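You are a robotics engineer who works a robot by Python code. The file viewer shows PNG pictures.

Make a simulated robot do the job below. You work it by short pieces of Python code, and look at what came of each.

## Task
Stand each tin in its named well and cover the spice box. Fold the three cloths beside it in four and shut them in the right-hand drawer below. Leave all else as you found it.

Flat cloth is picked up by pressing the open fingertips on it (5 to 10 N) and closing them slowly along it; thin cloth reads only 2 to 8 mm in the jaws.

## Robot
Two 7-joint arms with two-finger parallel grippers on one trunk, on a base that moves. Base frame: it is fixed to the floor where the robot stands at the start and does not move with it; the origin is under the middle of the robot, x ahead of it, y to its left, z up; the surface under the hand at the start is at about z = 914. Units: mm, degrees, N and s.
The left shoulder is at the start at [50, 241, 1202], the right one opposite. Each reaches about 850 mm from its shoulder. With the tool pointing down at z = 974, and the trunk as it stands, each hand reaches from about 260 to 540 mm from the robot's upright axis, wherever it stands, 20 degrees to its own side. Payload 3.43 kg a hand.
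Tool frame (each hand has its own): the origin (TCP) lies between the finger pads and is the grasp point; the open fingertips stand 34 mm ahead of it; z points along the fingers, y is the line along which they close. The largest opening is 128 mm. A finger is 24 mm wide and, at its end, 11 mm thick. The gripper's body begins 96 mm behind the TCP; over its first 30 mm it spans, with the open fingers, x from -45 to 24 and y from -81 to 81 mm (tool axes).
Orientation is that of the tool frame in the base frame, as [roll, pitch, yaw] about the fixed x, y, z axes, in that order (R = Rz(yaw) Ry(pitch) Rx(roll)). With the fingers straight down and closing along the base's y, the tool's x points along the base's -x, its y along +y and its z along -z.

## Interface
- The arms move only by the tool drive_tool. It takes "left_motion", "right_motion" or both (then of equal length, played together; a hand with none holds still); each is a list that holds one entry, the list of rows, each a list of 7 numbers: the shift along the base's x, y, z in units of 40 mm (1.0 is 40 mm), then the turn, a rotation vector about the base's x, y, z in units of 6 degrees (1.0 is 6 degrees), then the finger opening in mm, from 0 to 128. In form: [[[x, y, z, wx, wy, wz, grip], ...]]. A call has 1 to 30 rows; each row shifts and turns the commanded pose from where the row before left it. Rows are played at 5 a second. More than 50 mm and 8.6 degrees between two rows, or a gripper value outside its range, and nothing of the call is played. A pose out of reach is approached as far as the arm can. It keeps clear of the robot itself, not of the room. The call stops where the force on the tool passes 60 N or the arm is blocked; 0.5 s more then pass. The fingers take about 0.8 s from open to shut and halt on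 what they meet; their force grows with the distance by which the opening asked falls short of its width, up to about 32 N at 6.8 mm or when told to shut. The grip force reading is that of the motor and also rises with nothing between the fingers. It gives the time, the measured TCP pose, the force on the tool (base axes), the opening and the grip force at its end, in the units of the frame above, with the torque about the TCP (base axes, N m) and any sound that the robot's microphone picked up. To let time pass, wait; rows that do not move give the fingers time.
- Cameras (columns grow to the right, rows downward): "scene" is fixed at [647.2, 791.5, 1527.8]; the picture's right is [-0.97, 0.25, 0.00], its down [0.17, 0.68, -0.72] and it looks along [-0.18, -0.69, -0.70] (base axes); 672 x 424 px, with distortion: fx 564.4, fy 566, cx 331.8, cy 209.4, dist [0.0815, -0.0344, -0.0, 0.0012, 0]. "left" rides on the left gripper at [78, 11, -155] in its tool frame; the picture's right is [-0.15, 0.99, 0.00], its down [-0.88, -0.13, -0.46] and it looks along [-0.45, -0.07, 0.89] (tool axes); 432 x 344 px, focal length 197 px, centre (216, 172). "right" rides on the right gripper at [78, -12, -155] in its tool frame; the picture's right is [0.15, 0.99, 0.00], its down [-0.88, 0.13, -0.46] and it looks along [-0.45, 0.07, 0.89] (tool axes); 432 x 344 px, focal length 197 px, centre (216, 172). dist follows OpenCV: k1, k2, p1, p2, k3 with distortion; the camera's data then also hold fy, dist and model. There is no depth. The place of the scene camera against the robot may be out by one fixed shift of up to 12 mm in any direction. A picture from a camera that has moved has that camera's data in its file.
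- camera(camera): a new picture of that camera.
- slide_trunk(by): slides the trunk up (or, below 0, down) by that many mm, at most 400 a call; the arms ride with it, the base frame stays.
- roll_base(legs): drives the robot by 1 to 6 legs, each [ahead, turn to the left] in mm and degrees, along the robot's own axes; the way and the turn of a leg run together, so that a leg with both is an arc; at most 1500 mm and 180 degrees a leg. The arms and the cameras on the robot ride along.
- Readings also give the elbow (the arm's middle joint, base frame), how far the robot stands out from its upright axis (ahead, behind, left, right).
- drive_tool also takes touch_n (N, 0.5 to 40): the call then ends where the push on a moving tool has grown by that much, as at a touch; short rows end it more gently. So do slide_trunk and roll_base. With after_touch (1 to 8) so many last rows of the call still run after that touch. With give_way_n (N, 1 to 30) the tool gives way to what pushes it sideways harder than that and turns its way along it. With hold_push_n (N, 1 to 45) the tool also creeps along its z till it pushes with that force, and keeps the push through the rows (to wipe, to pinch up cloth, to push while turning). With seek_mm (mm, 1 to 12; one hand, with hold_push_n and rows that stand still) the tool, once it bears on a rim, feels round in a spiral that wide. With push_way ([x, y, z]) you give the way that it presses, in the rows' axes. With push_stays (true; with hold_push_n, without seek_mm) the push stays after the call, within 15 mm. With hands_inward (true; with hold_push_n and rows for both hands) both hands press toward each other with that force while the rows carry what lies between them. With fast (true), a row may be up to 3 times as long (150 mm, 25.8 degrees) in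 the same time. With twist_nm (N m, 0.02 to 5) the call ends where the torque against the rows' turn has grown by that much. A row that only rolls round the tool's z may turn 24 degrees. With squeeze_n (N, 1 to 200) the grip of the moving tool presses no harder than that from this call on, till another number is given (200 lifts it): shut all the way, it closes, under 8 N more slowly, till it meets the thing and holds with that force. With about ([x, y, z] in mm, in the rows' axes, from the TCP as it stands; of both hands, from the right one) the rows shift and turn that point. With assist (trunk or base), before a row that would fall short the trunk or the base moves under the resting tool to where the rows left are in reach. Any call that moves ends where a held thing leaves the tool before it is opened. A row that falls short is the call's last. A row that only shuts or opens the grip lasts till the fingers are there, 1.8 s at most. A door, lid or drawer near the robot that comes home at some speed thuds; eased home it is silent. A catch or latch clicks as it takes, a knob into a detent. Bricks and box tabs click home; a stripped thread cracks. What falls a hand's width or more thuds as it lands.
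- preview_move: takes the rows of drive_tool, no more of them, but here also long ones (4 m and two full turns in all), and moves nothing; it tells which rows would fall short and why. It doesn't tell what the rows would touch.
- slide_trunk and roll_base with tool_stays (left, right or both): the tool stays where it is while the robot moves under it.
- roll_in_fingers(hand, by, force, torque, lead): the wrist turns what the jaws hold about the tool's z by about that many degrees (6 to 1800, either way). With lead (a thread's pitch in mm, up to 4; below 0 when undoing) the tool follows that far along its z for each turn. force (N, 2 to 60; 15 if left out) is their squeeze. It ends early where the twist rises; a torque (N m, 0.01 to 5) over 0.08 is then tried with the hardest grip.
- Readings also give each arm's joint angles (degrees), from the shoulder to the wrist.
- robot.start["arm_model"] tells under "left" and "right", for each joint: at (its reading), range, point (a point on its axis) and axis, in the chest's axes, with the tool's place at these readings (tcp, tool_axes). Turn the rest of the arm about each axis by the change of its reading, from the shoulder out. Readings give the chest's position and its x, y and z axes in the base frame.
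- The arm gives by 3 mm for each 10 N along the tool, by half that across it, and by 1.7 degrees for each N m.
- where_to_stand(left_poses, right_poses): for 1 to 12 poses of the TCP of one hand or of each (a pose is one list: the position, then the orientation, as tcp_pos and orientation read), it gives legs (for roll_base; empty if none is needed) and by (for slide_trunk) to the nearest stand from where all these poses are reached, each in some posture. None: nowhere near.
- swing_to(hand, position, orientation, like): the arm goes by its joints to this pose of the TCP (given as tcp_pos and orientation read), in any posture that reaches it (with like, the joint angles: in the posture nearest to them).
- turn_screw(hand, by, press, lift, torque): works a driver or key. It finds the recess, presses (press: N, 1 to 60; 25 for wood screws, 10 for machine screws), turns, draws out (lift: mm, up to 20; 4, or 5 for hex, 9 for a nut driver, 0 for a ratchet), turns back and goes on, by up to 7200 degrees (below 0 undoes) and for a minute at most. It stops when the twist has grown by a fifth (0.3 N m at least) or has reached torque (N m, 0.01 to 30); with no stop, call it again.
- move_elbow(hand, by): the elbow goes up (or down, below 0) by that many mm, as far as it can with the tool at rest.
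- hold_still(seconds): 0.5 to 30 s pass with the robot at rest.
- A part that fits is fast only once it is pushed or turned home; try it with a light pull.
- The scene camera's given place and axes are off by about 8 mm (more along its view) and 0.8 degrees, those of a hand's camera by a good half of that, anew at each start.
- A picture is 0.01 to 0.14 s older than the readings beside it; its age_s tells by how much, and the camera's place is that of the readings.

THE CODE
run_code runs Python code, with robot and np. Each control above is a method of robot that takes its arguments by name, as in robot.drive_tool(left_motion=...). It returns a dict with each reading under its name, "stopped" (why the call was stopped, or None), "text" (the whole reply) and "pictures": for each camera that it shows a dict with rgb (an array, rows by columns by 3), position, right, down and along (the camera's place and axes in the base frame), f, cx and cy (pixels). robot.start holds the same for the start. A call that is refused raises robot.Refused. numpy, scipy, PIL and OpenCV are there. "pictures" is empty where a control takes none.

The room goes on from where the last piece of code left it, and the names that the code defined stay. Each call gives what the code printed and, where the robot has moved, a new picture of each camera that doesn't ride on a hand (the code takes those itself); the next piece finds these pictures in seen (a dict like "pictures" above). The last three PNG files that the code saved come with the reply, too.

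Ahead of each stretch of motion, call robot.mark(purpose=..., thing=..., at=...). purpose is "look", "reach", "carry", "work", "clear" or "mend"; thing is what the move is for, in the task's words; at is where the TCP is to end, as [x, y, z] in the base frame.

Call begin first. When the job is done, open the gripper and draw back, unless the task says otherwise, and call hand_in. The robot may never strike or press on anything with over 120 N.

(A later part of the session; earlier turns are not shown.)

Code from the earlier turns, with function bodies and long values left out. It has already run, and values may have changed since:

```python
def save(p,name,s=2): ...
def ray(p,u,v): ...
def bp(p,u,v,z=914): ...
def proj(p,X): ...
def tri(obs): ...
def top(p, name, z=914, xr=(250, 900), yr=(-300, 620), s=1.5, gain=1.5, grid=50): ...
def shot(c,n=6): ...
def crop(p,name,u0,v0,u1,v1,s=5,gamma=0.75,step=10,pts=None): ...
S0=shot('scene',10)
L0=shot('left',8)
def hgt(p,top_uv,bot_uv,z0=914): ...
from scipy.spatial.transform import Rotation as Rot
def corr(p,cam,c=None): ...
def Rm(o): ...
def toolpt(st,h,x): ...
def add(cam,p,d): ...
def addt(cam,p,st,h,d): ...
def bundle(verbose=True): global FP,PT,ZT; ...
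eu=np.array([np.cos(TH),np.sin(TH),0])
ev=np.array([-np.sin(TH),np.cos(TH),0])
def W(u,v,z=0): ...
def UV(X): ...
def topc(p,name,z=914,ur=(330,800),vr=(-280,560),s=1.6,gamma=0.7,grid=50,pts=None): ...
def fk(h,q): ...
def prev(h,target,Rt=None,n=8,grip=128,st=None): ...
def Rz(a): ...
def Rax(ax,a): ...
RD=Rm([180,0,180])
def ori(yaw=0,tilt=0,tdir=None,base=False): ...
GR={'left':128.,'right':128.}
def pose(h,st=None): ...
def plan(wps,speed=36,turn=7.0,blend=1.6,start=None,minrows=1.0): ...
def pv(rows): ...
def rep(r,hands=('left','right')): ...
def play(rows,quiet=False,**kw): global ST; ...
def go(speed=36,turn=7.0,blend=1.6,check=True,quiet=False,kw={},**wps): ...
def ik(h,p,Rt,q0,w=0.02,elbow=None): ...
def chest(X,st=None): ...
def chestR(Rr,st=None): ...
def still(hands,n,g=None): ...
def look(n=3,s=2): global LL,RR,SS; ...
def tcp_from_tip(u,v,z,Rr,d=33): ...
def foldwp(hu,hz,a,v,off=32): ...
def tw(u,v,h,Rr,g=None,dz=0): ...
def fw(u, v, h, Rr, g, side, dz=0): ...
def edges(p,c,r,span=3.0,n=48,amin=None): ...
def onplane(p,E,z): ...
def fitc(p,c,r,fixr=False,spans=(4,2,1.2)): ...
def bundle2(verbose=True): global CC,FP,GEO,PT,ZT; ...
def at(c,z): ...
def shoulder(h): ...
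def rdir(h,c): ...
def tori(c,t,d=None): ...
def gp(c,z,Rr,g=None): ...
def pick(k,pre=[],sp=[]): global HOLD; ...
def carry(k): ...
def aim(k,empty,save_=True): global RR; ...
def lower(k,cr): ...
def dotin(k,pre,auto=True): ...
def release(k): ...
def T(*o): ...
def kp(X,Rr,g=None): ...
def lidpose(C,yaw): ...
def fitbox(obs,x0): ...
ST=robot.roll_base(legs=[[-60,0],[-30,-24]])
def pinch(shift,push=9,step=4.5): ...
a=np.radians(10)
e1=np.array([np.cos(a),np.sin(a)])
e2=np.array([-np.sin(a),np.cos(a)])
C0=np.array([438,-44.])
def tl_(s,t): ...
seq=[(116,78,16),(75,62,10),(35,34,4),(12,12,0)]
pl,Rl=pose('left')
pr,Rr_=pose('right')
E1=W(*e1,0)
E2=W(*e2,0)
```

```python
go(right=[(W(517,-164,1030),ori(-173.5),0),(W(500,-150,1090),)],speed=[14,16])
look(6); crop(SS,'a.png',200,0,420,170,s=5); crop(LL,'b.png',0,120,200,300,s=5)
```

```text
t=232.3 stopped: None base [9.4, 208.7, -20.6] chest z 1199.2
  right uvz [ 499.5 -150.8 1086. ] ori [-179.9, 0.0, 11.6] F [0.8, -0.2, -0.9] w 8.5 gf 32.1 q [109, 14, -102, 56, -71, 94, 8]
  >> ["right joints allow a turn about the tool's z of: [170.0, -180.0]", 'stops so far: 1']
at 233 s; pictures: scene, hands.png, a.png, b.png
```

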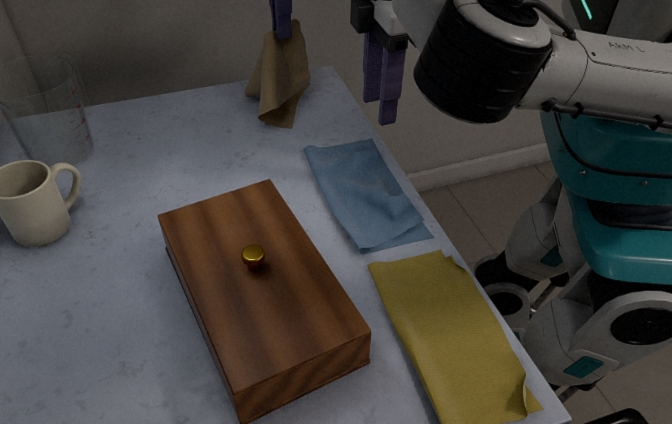

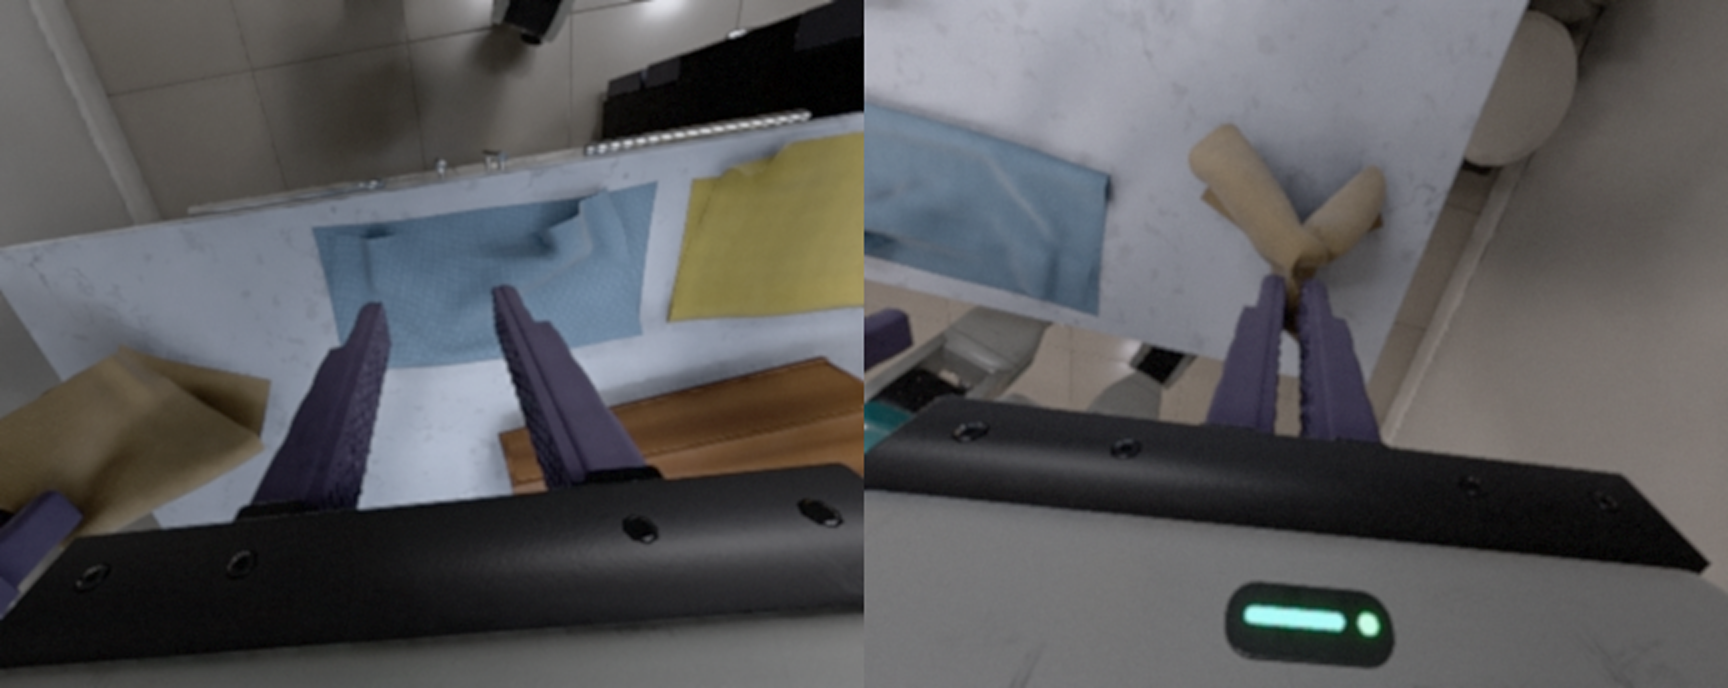

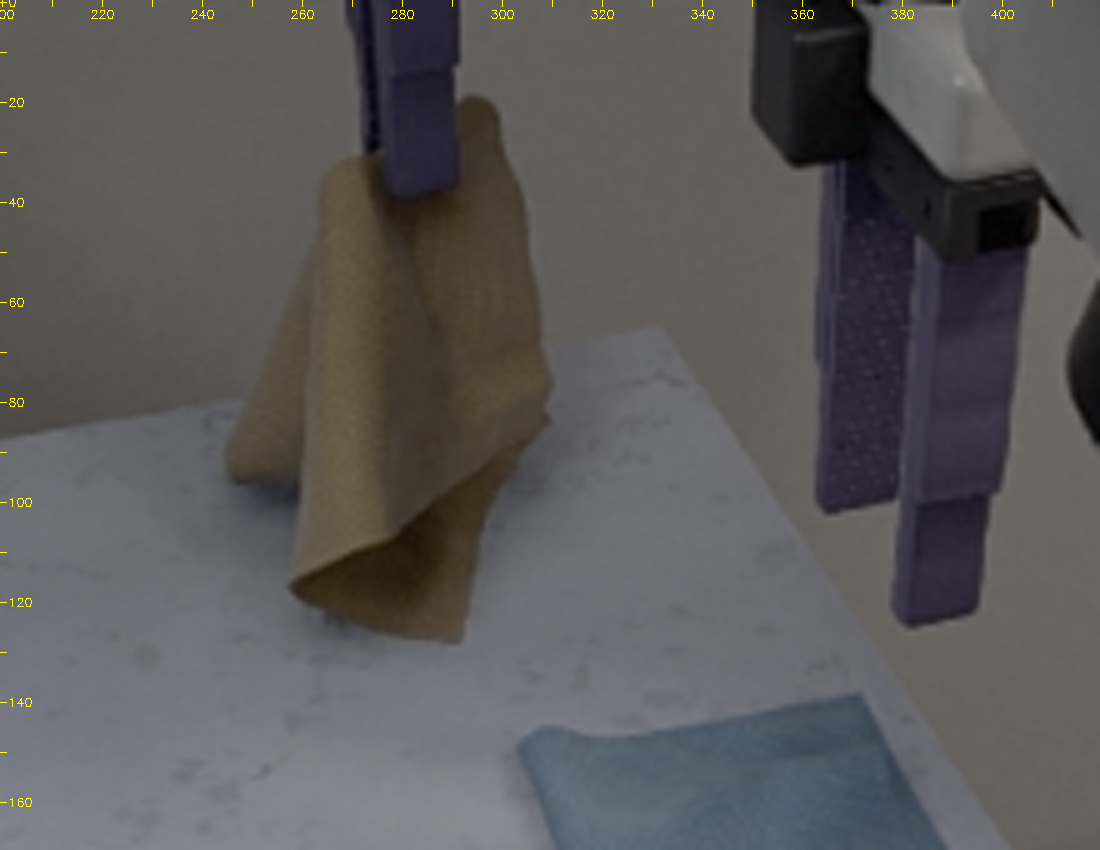

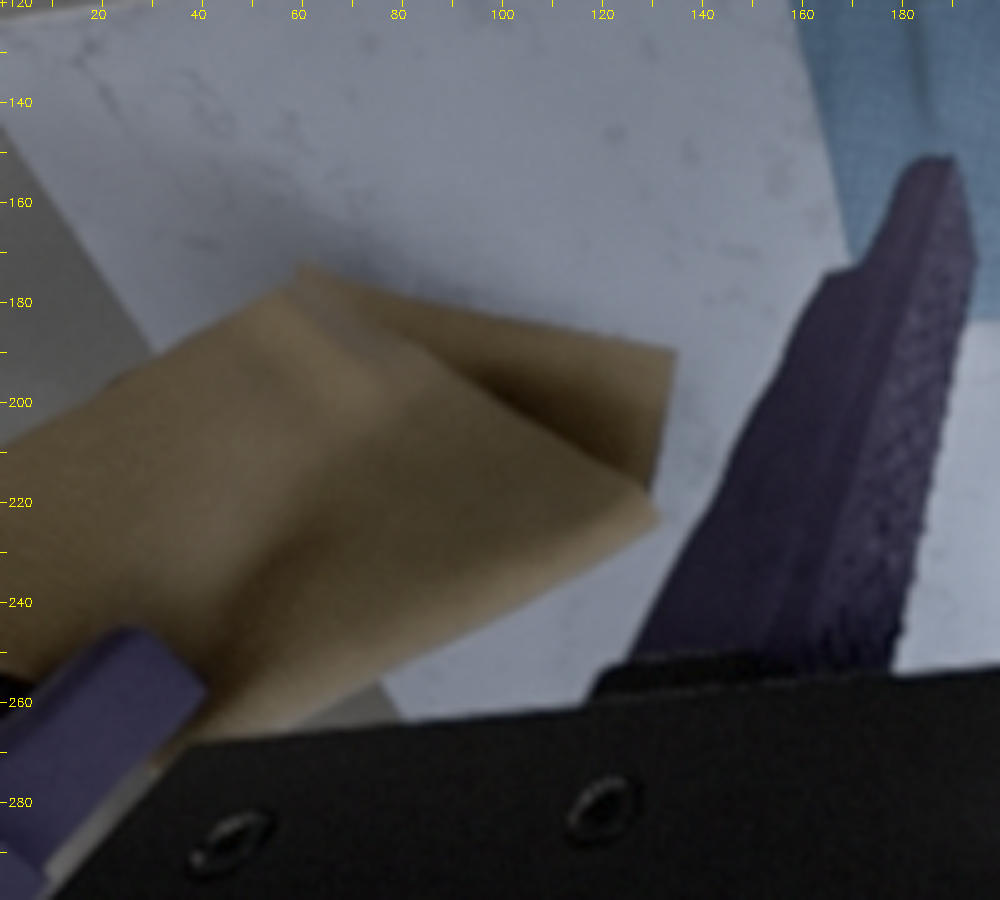

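```python
tip=UV(toolpt(ST,'right',[0,0,33])); print('tip',tip)
for nm,o in {'low corner':((SS,292,128),(LL,134.5,190)),'high corner':((SS,309.5,83),(LL,60,172)),'crease end':((SS,257.5,117),(LL,131.5,223))}.items():
    X,e=T(*o); print(nm,X,e,np.linalg.norm(X-tip))
crop(RR,'a.png',140,40,290,200,s=7); crop(LL,'b.png',0,150,150,300,s=7,gamma=0.6); crop(SS,'c.png',235,10,325,135,s=9,gamma=0.6)
```

```text
tip [ 499.5 -150.7 1053. ]
low corner [511.6 -73.1 914.8] [0.9, 0.9] 158.93584379195423
high corner [ 448.9 -162.5  940.9] [0.2, 0.2] 123.56517863824085
crease end [567.4 -90.4 938. ] [0.6, 0.6] 146.54517646818238
at 233 s; pictures: a.png, b.png, c.png
```

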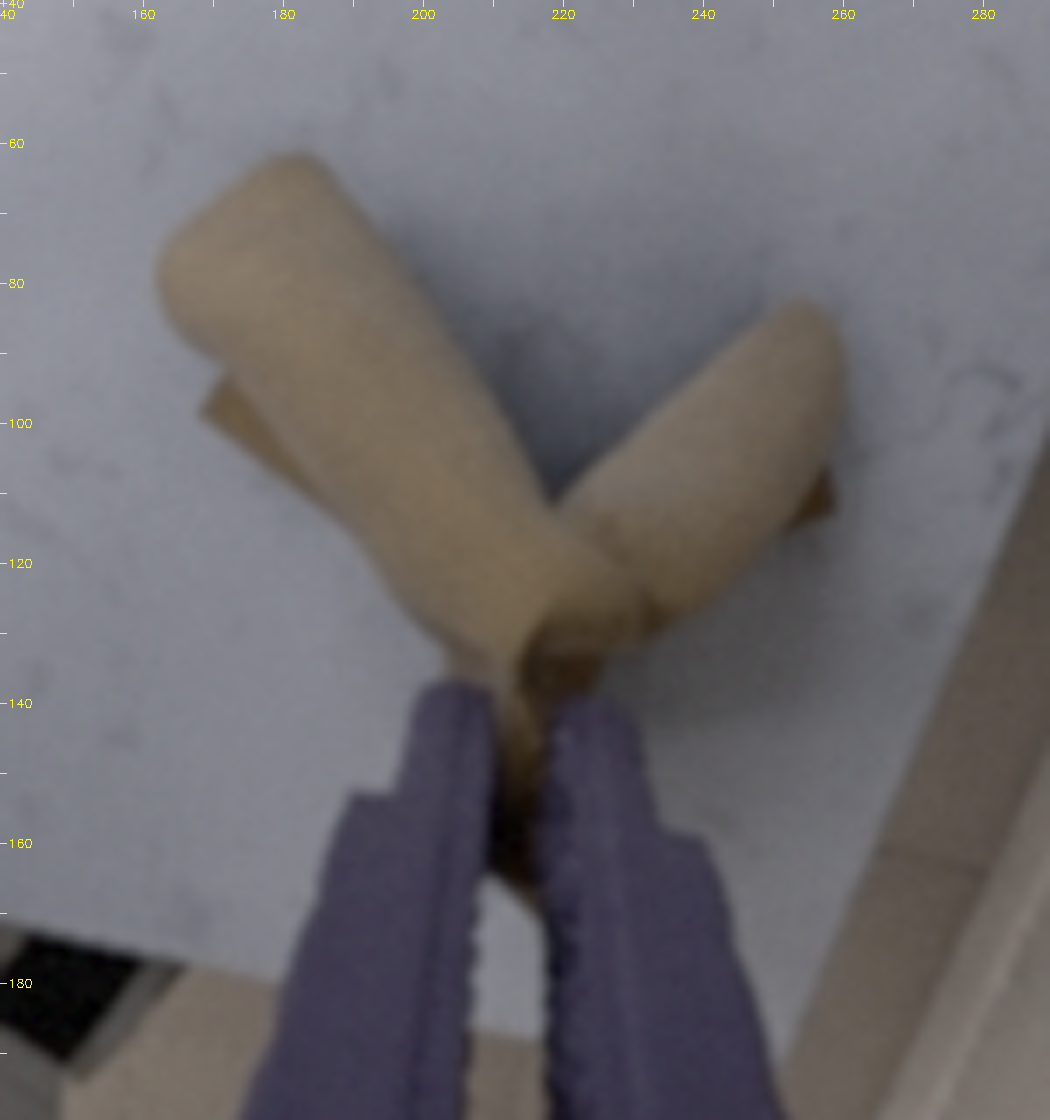

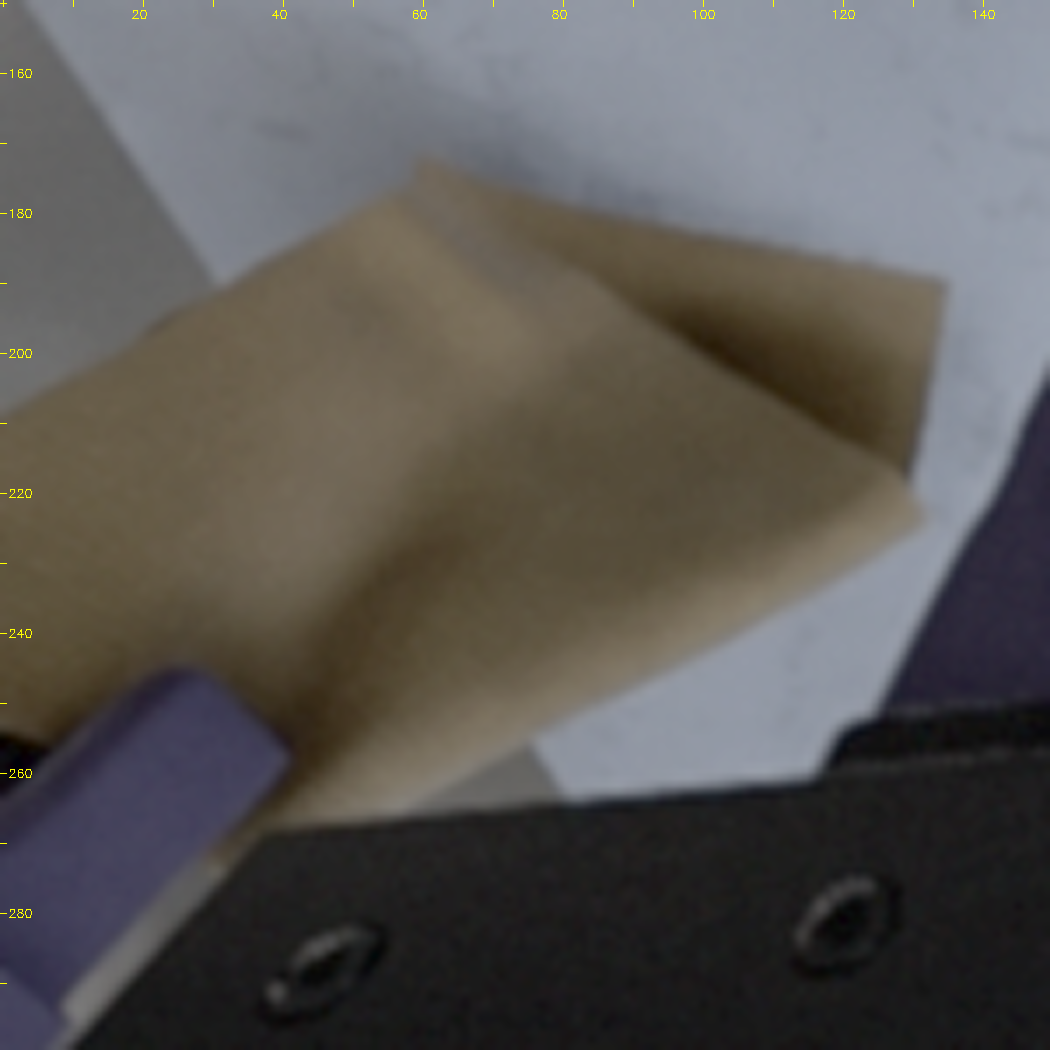

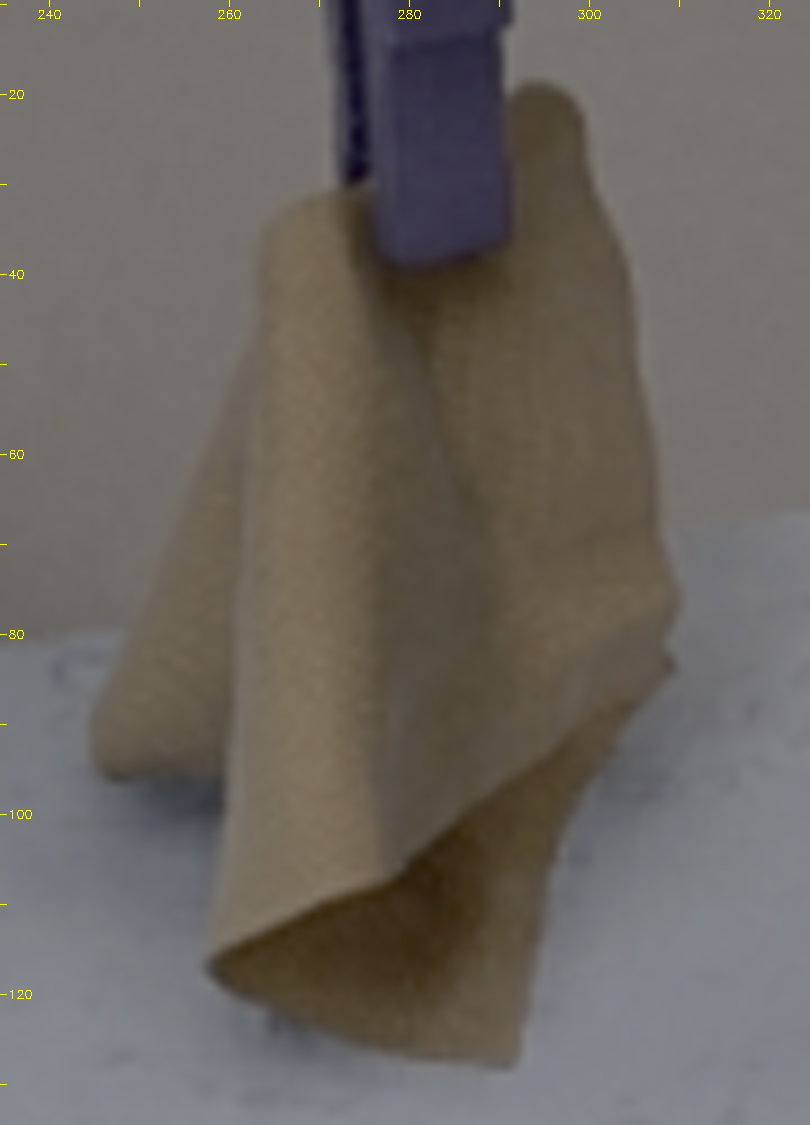

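```python
robot.mark(purpose='mend',thing='lay the tan cloth down to fold it afresh',at=W(640,-135,965).tolist())
seq=[(545,-146,128,8),(600,-141,100,18),(640,-137,58,25),(660,-135,20,28)]
go(right=[tw(u,v,h,ori(-180,t,0),0) for u,v,h,t in seq],speed=18,turn=6)
look(5); crop(SS,'a.png',160,20,380,170,s=5); topc(LL,'b.png',z=916,ur=(400,700),vr=(-300,20),s=3.5,grid=25,gamma=0.8)
```

```text
t=235.8 stopped: None base [9.4, 208.7, -20.6] chest z 1199.2
  right uvz [ 644.6 -134.3  962.6] ori [179.6, -27.6, 5.1] F [-1.4, 0.7, 2.3] w 8.5 gf 32.1 q [93, 7, -104, 46, -86, 56, 16]
  >> ["right joints allow a turn about the tool's z of: [160.0, -180.0]", 'stops so far: 1']
at 236 s; pictures: scene, hands.png, a.png, b.png
```

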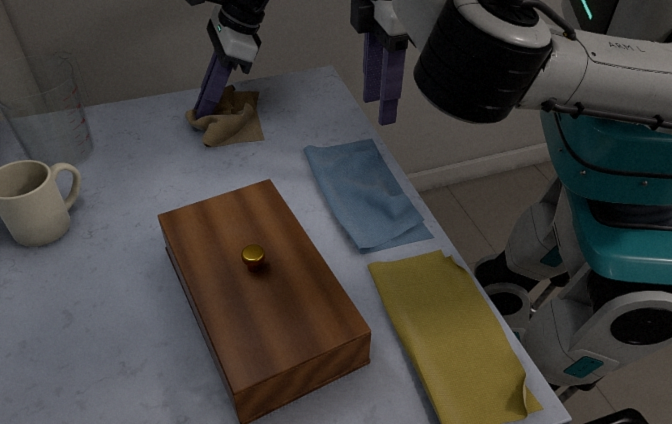

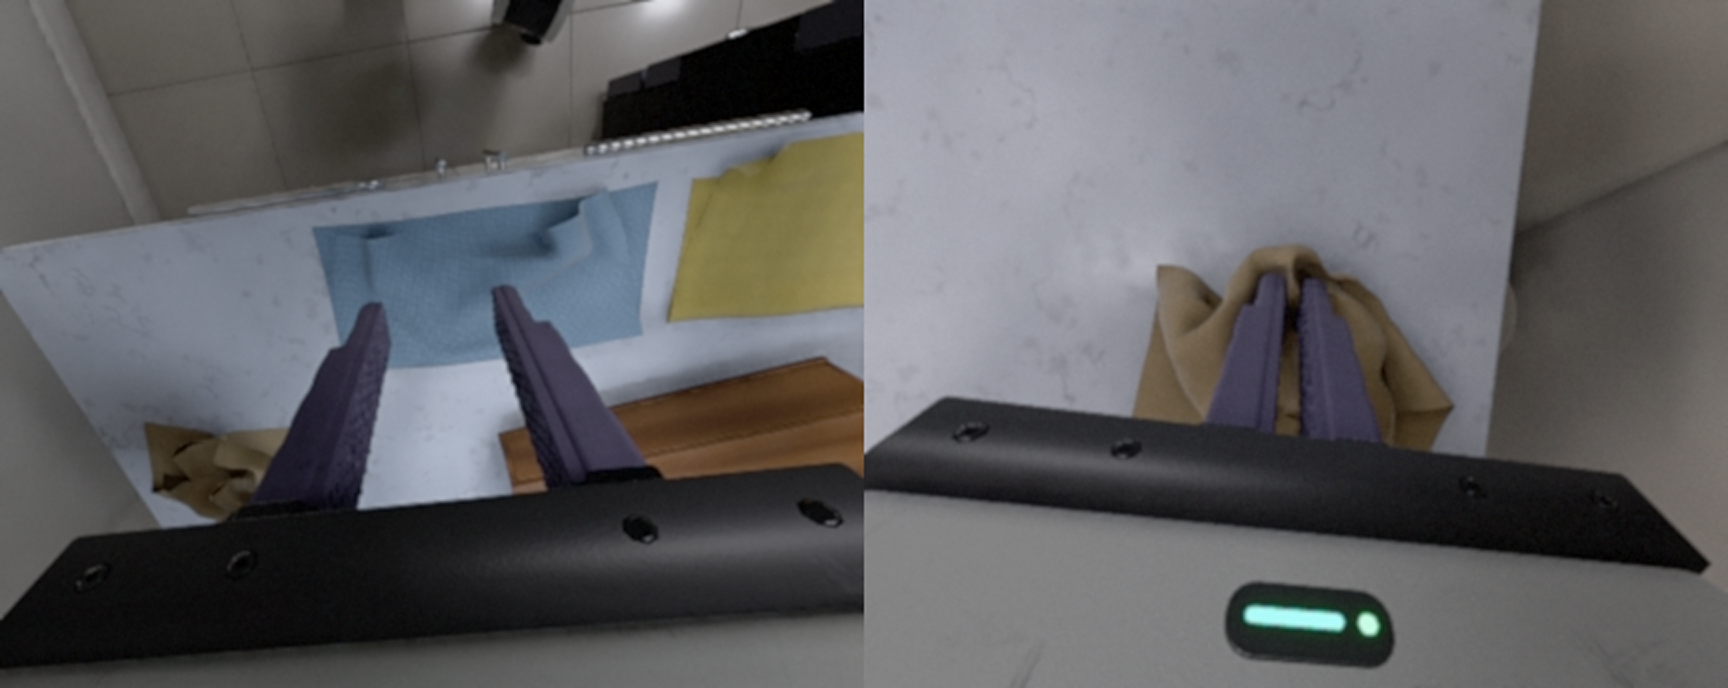

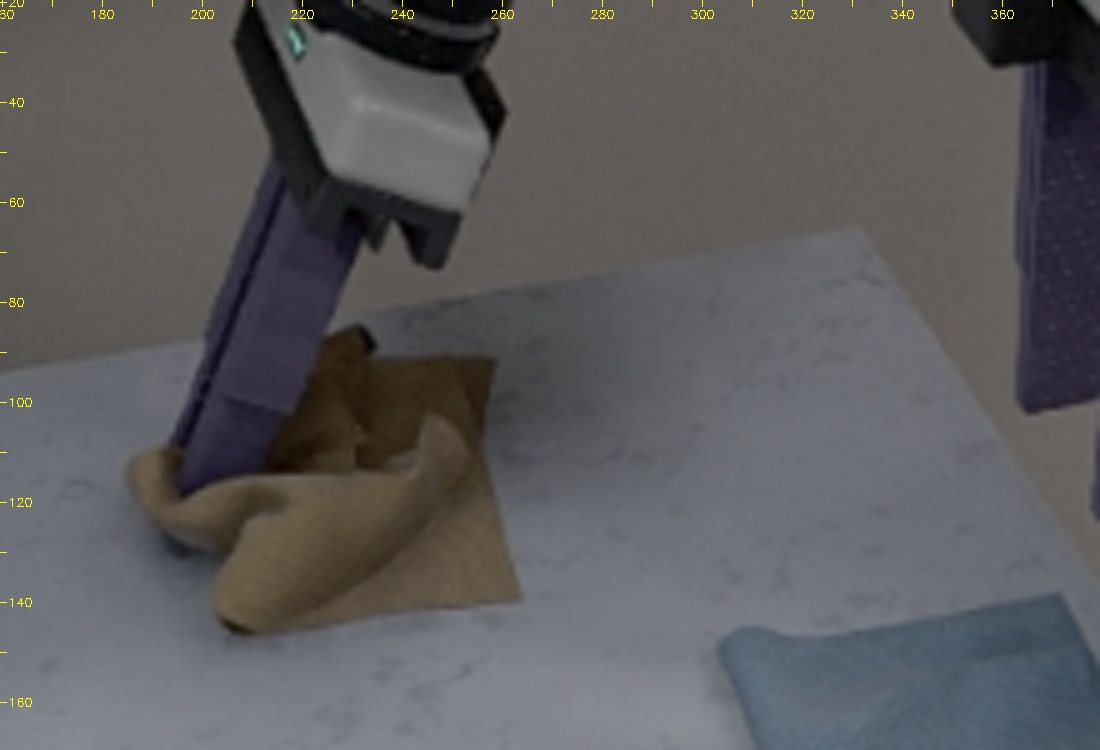

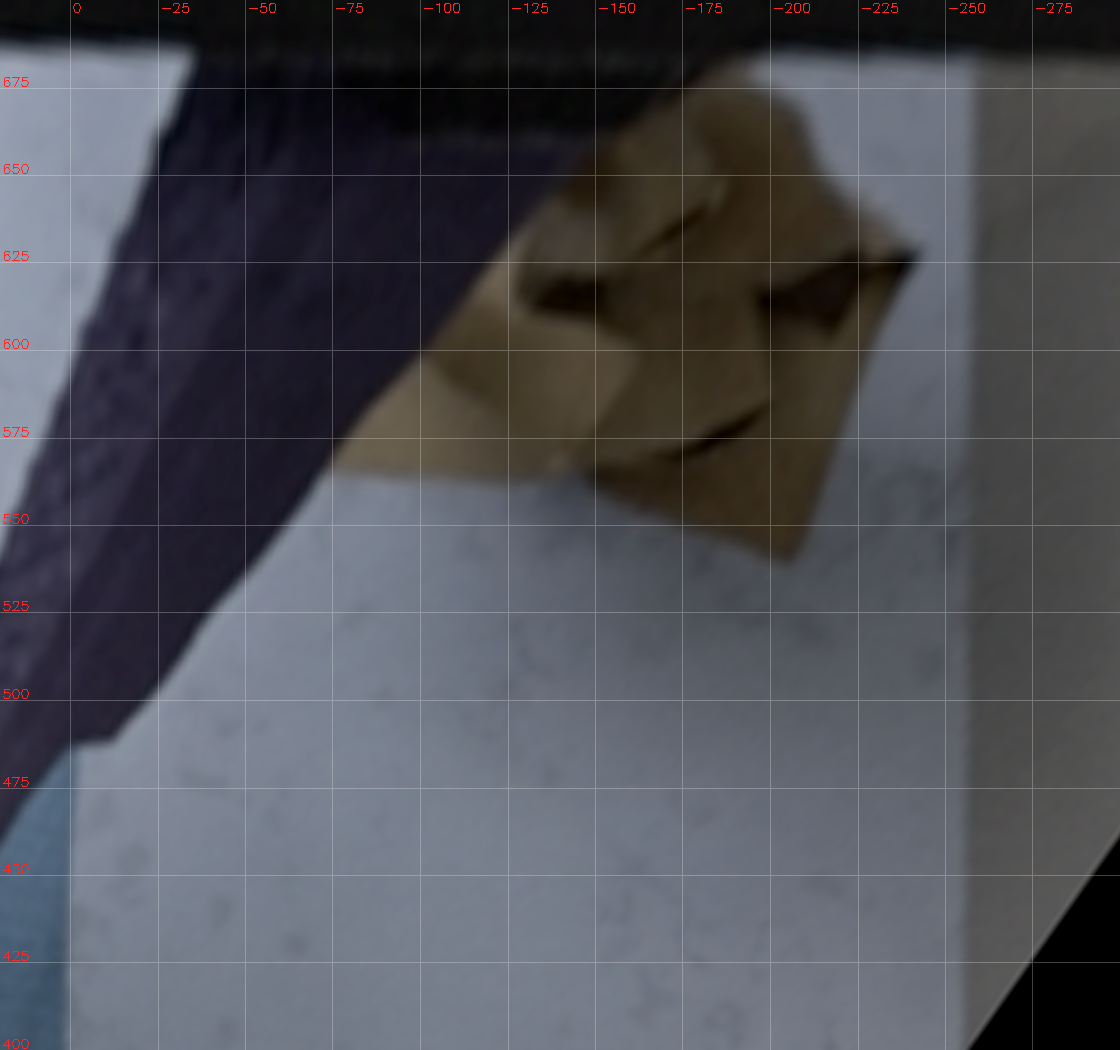

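```python
p,Rr=pose('right')
robot.mark(purpose='mend',thing='reach for the two front corners of the tan cloth',at=W(550,-185,950).tolist())
go(right=[(p+[0,0,1],None,34),(p+W(-8,0,50),None,40),(W(520,-235,1050),ori(-185,8),60)],speed=[2,20,30],quiet=True)
look(6); crop(SS,'a.png',160,60,300,160,s=8); topc(RR,'b.png',z=916,ur=(480,700),vr=(-270,-20),s=4.5,grid=25,gamma=0.75)
print(UV(bp(SS,264,139.5,915)),UV(bp(SS,258.5,91.5,915)))
```

```text
Traceback (most recent call last):
  File "code60", line 4, in <module>
    go(right=[(p+[0,0,1],None,34),(p+W(-8,0,50),None,40),(W(520,-235,1050),ori(-185,8),60)],speed=[2,20,30],quiet=True)
    ~~^^^^^^^^^^^^^^^^^^^^^^^^^^^^^^^^^^^^^^^^^^^^^^^^^^^^^^^^^^^^^^^^^^^^^^^^^^^^^^^^^^^^^^^^^^^^^^^^^^^^^^^^^^^^^^^^^
  File "code9", line 72, in go
    if 'every row is in reach' not in t: raise RuntimeError(t)
                                         ^^^^^^^^^^^^^^^^^^^^^
RuntimeError: right hand would fall short: row 10, 11 (row 10: the arm is stretched; short by 19.0 mm and 5.0 degrees; no clear posture reaches the last pose from here; it does with the base 100.0 mm ahead and 0.0 to the left; it does with the tool turned by [0.0, -15.0, 0.0] degrees about the base axes; with assist the robot looks for a place from which the rows are in reach)
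at 236 s; pictures: scene
```

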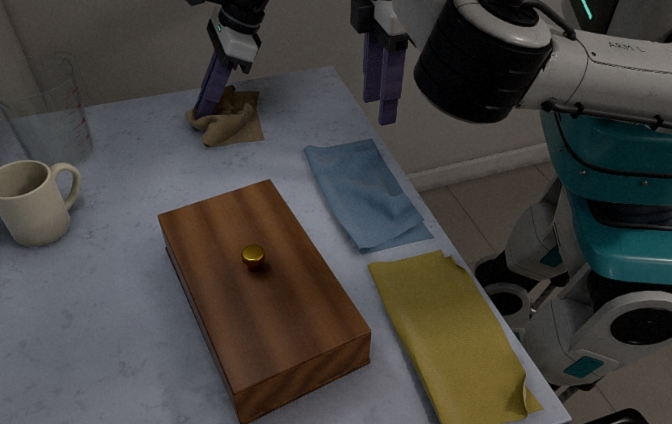

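```python
go(right=[(p+[0,0,1],None,34),(p+W(-8,0,50),None,40),(W(520,-235,1050),ori(-185,8,-5),60)],speed=[2,20,30],quiet=True)
look(6); crop(SS,'a.png',160,60,300,160,s=8); topc(RR,'b.png',z=916,ur=(480,700),vr=(-270,-20),s=4.5,grid=25,gamma=0.75)
print(UV(bp(SS,264,139.5,915)),UV(bp(SS,258.5,91.5,915)))
```

```text
[567. -55. 915.] [ 539.2 -205.6  915. ]
at 239 s; pictures: scene, hands.png, a.png, b.png
```

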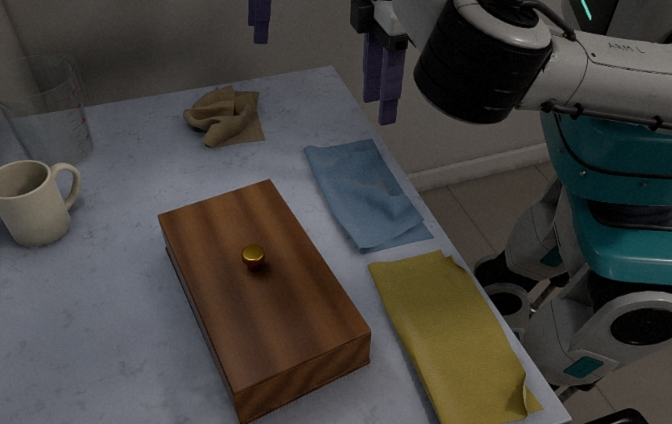

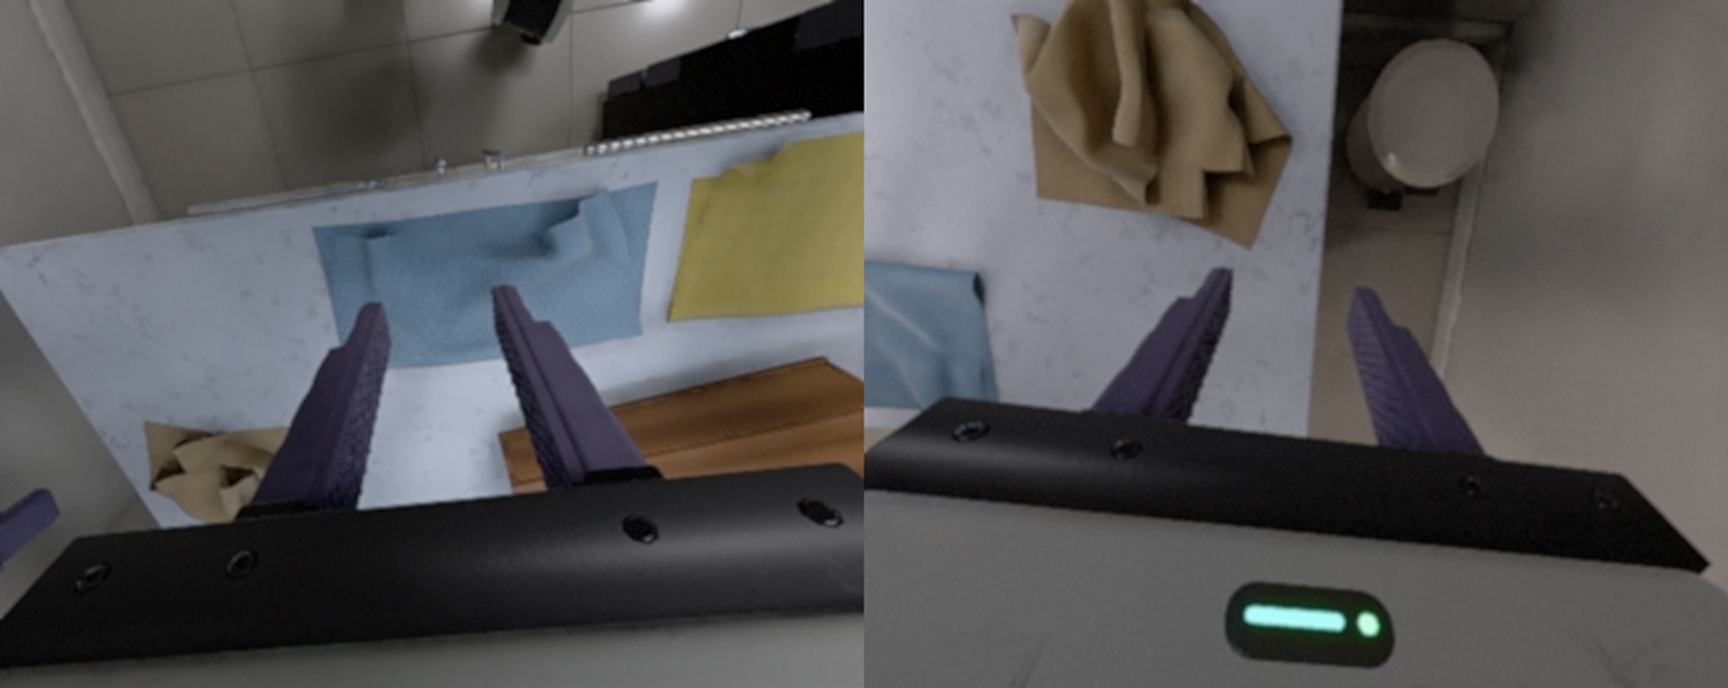

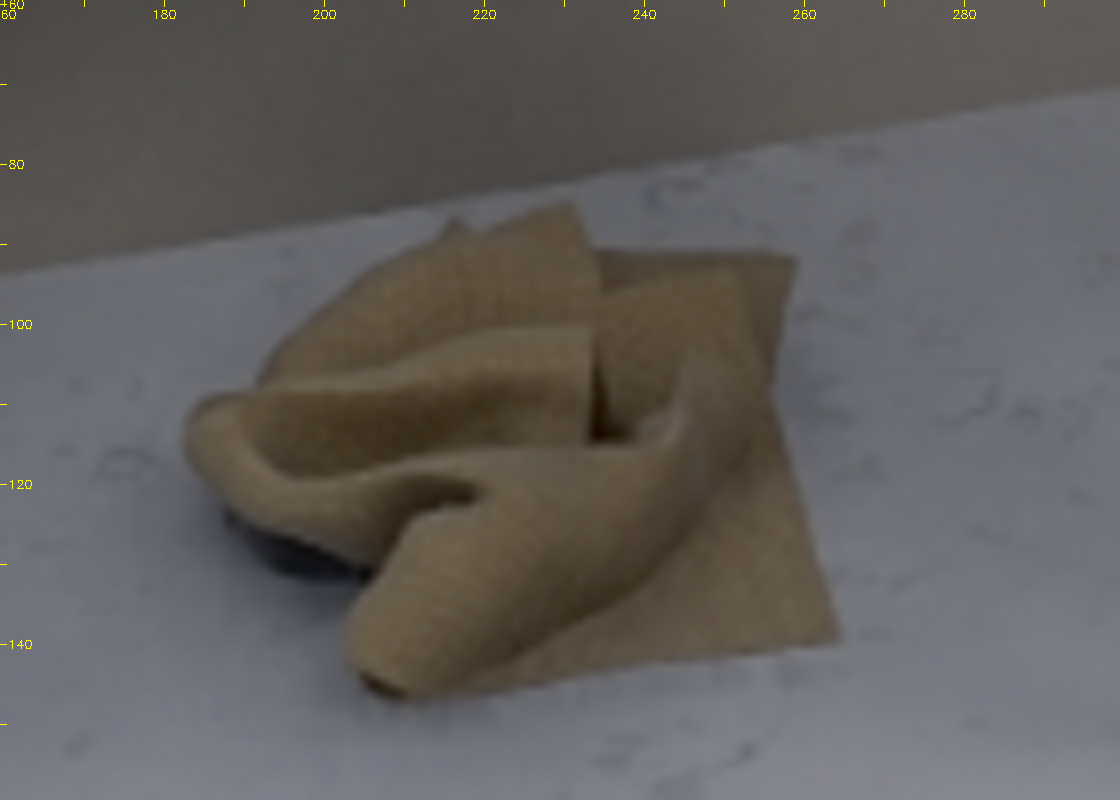

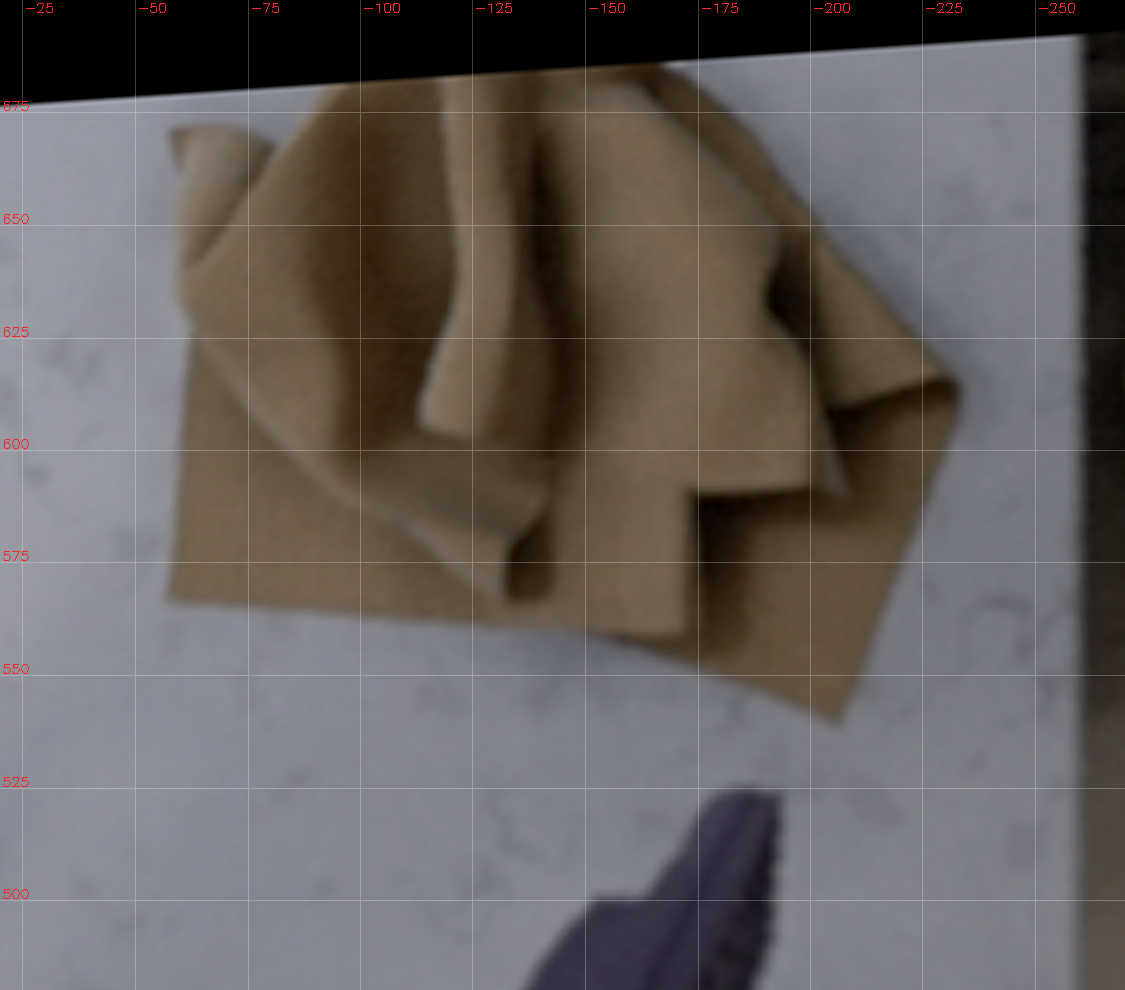

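```python
def RB(x,y,z): 
    A=np.array(ST['chest axes']); c=np.array(ST['chest position']); return np.array([c[0],c[1],0])+A.T@np.array([x,y,z])
Ab=np.array(ST['chest axes']).T
def pvto(h,pts,Rr,g=0,n=3):
    p,R0=pose(h); rows=[]
    for q in pts:
        rv=np.degrees(Rot.from_matrix(Rr@R0.T).as_rotvec())
        rows+=[[float(x) for x in list((q-p)/n/40)+list(rv/n/6)+[g]]]*n; p,R0=q,Rr
    return robot.preview_move(**{h+'_motion':[rows]})['text']
Rb=Ab@RD
for z in [850,750,650,560]:
    for x in [300,260,220,180]:
        t=pvto('left',[RB(380,110,900),RB(330,110,z),RB(x,110,z)],Rb)
        print(z,x,t[:170])
for nm,o in {'left knee hub':((corr(S0,'scene'),517,328),(corr(L0,'left'),153,15)),'right knee hub':((corr(S0,'scene'),466,245),(corr(L0,'left'),78,35))}.items(): print(nm,tri(list(o)))
```

```text
850 300 every row is in reach
850 260 every row is in reach
850 220 left hand would fall short: row 9 (row 9: the arm would meet the robot's body; short by 20.0 mm and 0.0 degrees; the last pose is in reach with the trunk moved by -300.0 
850 180 left hand would fall short: row 8, 9 (row 8: the arm would meet the robot's body; short by 9.0 mm and 0.0 degrees; no clear posture reaches the last pose from here; it do
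750 300 every row is in reach
750 260 every row is in reach
750 220 every row is in reach
750 180 left hand would fall short: row 9 (row 9: the arm would meet the robot's body; short by 27.0 mm and 0.0 degrees; no clear posture reaches the last pose from here; it does
650 300 every row is in reach
650 260 every row is in reach
650 220 every row is in reach
650 180 left hand would fall short: row 9 (row 9: the arm would meet the robot's body; short by 28.0 mm and 0.0 degrees; no clear posture reaches the last pose from here; it does
560 300 every row is in reach
560 260 every row is in reach
560 220 every row is in reach
560 180 left hand would fall short: row 9 (row 9: the arm would meet the robot's body; short by 28.0 mm and 0.0 degrees; no clear posture reaches the last pose from here; it does
left knee hub (array([ 74.3, 190.9, 450.9]), [0.6, 0.6])
right knee hub (array([ 93. , -51.4, 471.4]), [4.2, 4.2])
at 239 s; pictures: scene
```

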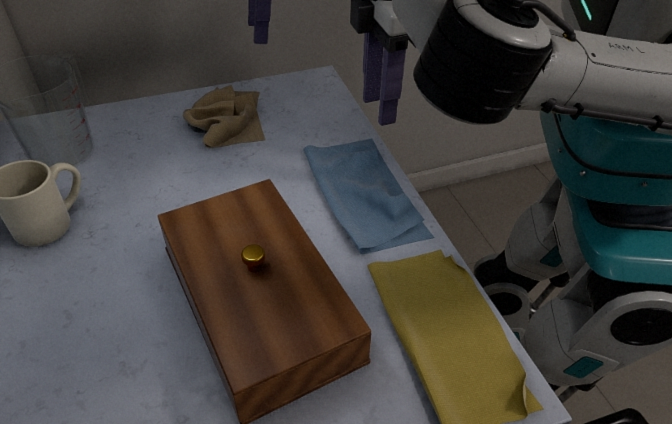

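```python
for z in [470,420]:
    for x in [260,220]:
        print(z,x,pvto('left',[RB(380,150,900),RB(300,180,z+120),RB(x,180,z+60),RB(x,180,z)],Rb)[:150])
# two hands one behind the other, as for the second fold
def ob(yaw,t,td): return Ab@ori(yaw,t,td,base=True)
for gap,tn,tf in [(95,0,0),(95,10,0),(95,16,0),(90,10,-10),(85,20,0),(100,12,0)]:
    x0=400
    rows=plan({'left':[(RB(x0-60,200,1100),ob(0,tn,0),40),(tcp_from_tip(0,0,0,ob(0,tn,0))+RB(x0,0,1000),)],'right':[(RB(x0+gap+30,-200,1100),ob(-180,tf,0),40),(tcp_from_tip(0,0,0,ob(-180,tf,0))+RB(x0+gap,0,1000),)]})
    print(gap,tn,tf,pv(rows)[:200])
```

```text
470 260 every row is in reach
470 220 left hand would fall short: row 11, 12 (row 11: the arm would meet the robot's body; short by 13.0 mm and 0.0 degrees; the last pose is in reach with 
420 260 every row is in reach
420 220 left hand would fall short: row 9, 10, 11, 12 (row 9: the arm would meet the robot's body; short by 25.0 mm and 0.0 degrees; no clear posture reaches 
95 0 0 every row is in reach
95 10 0 every row is in reach
95 16 0 every row is in reach
90 10 -10 every row is in reach
85 20 0 every row is in reach
100 12 0 every row is in reach
at 239 s; pictures: scene
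```

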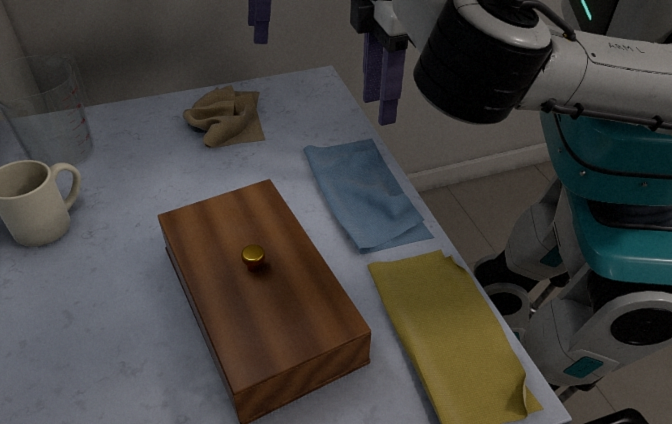

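```python
for gap,tn,tf in [(40,0,0),(70,0,0),(80,0,0),(88,0,0),(92,0,0),(70,10,0),(60,10,0)]:
    x0=400
    rows=plan({'left':[(RB(x0-60,200,1100),ob(0,tn,0),40),(tcp_from_tip(0,0,0,ob(0,tn,0))+RB(x0,0,1000),)],'right':[(RB(x0+gap+30,-200,1100),ob(-180,tf,0),40),(tcp_from_tip(0,0,0,ob(-180,tf,0))+RB(x0+gap,0,1000),)]})
    print(gap,tn,tf,pv(rows)[:260])
```

```text
40 0 0 left hand would fall short: row 12 (row 12: the arm would meet the other arm; short by 11.0 mm and 0.0 degrees; another posture of the arm reaches the last pose; with assist the robot looks for a place from which the rows are in reach)
right hand would fall sh
70 0 0 left hand would fall short: row 12 (row 12: the arm would meet the other arm; short by 12.0 mm and 0.0 degrees; another posture of the arm reaches the last pose; with assist the robot looks for a place from which the rows are in reach)
80 0 0 every row is in reach
88 0 0 every row is in reach
92 0 0 every row is in reach
70 10 0 every row is in reach
60 10 0 every row is in reach
at 239 s; pictures: scene
```

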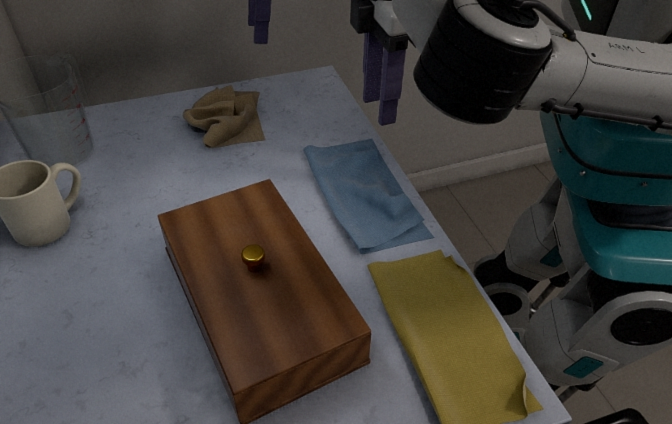

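```python
def pinch(shift,push=9,step=4.5):
    rows={}
    for h,s in shift.items():
        g0=GR[h]; gs=list(np.linspace(g0,12,max(2,int((g0-12)/step)+1))[1:])+[0,0,0,0]; n=len(gs)-1; rr=[]
        for i,g in enumerate(gs):
            d=np.array(s,float)/n/40 if i>=1 else np.array(s,float)/n/400
            rr.append([float(x) for x in d]+[0,0,0,float(g)])
        rows[h]=rr
    N=max(len(v) for v in rows.values())
    for h in rows: rows[h]+= [[0,0,0,0,0,0,0]]*(N-len(rows[h]))
    return play(rows,hold_push_n=push,push_way=[0,0,-1])
def press(hands,n=4,push=9,quiet=False): return play(still(hands,n),quiet=quiet,hold_push_n=push,push_way=[0,0,-1])
robot.mark(purpose='mend',thing='pinch the front corners of the tan cloth',at=W(568,-80,950).tolist())
Rl=ori(-3,19)
go(left=[tw(560,-70,70,Rl,29),tw(578,-80,35,Rl),tw(578,-80,12,Rl)],right=[(W(500,-270,1050),ori(-195,6,-15),31),(None,),(None,)],speed=[34,22,14],quiet=True)
press(['left']); r=pinch({'left':-8*ev})
look(); crop(SS,'a.png',160,40,320,160,s=7)
```

```text
t=242.7 stopped: None base [9.4, 208.7, -20.6] chest z 1199.2
  left uvz [566.9 -79.1 950.9] ori [-179.7, 19.4, -177.8] F [2.8, 1.3, 9.6] w 28.8 gf 0.6 q [94, -8, -105, 49, 84, -77, 82]
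  >> ["left joints allow a turn about the tool's z of: [250.0, -90.0]", 'stops so far: 1']
t=244.9 stopped: None base [9.4, 208.7, -20.6] chest z 1199.1
  left uvz [567.3 -86.3 950.9] ori [-179.9, 19.4, -177.6] F [2.5, 3.8, 8.6] w 2.2 gf 5.7 q [93, -10, -104, 45, 84, -78, 80]
  >> ["left joints allow a turn about the tool's z of: [250.0, -90.0]", 'stops so far: 1']
at 245 s; pictures: scene, hands.png, a.png
```

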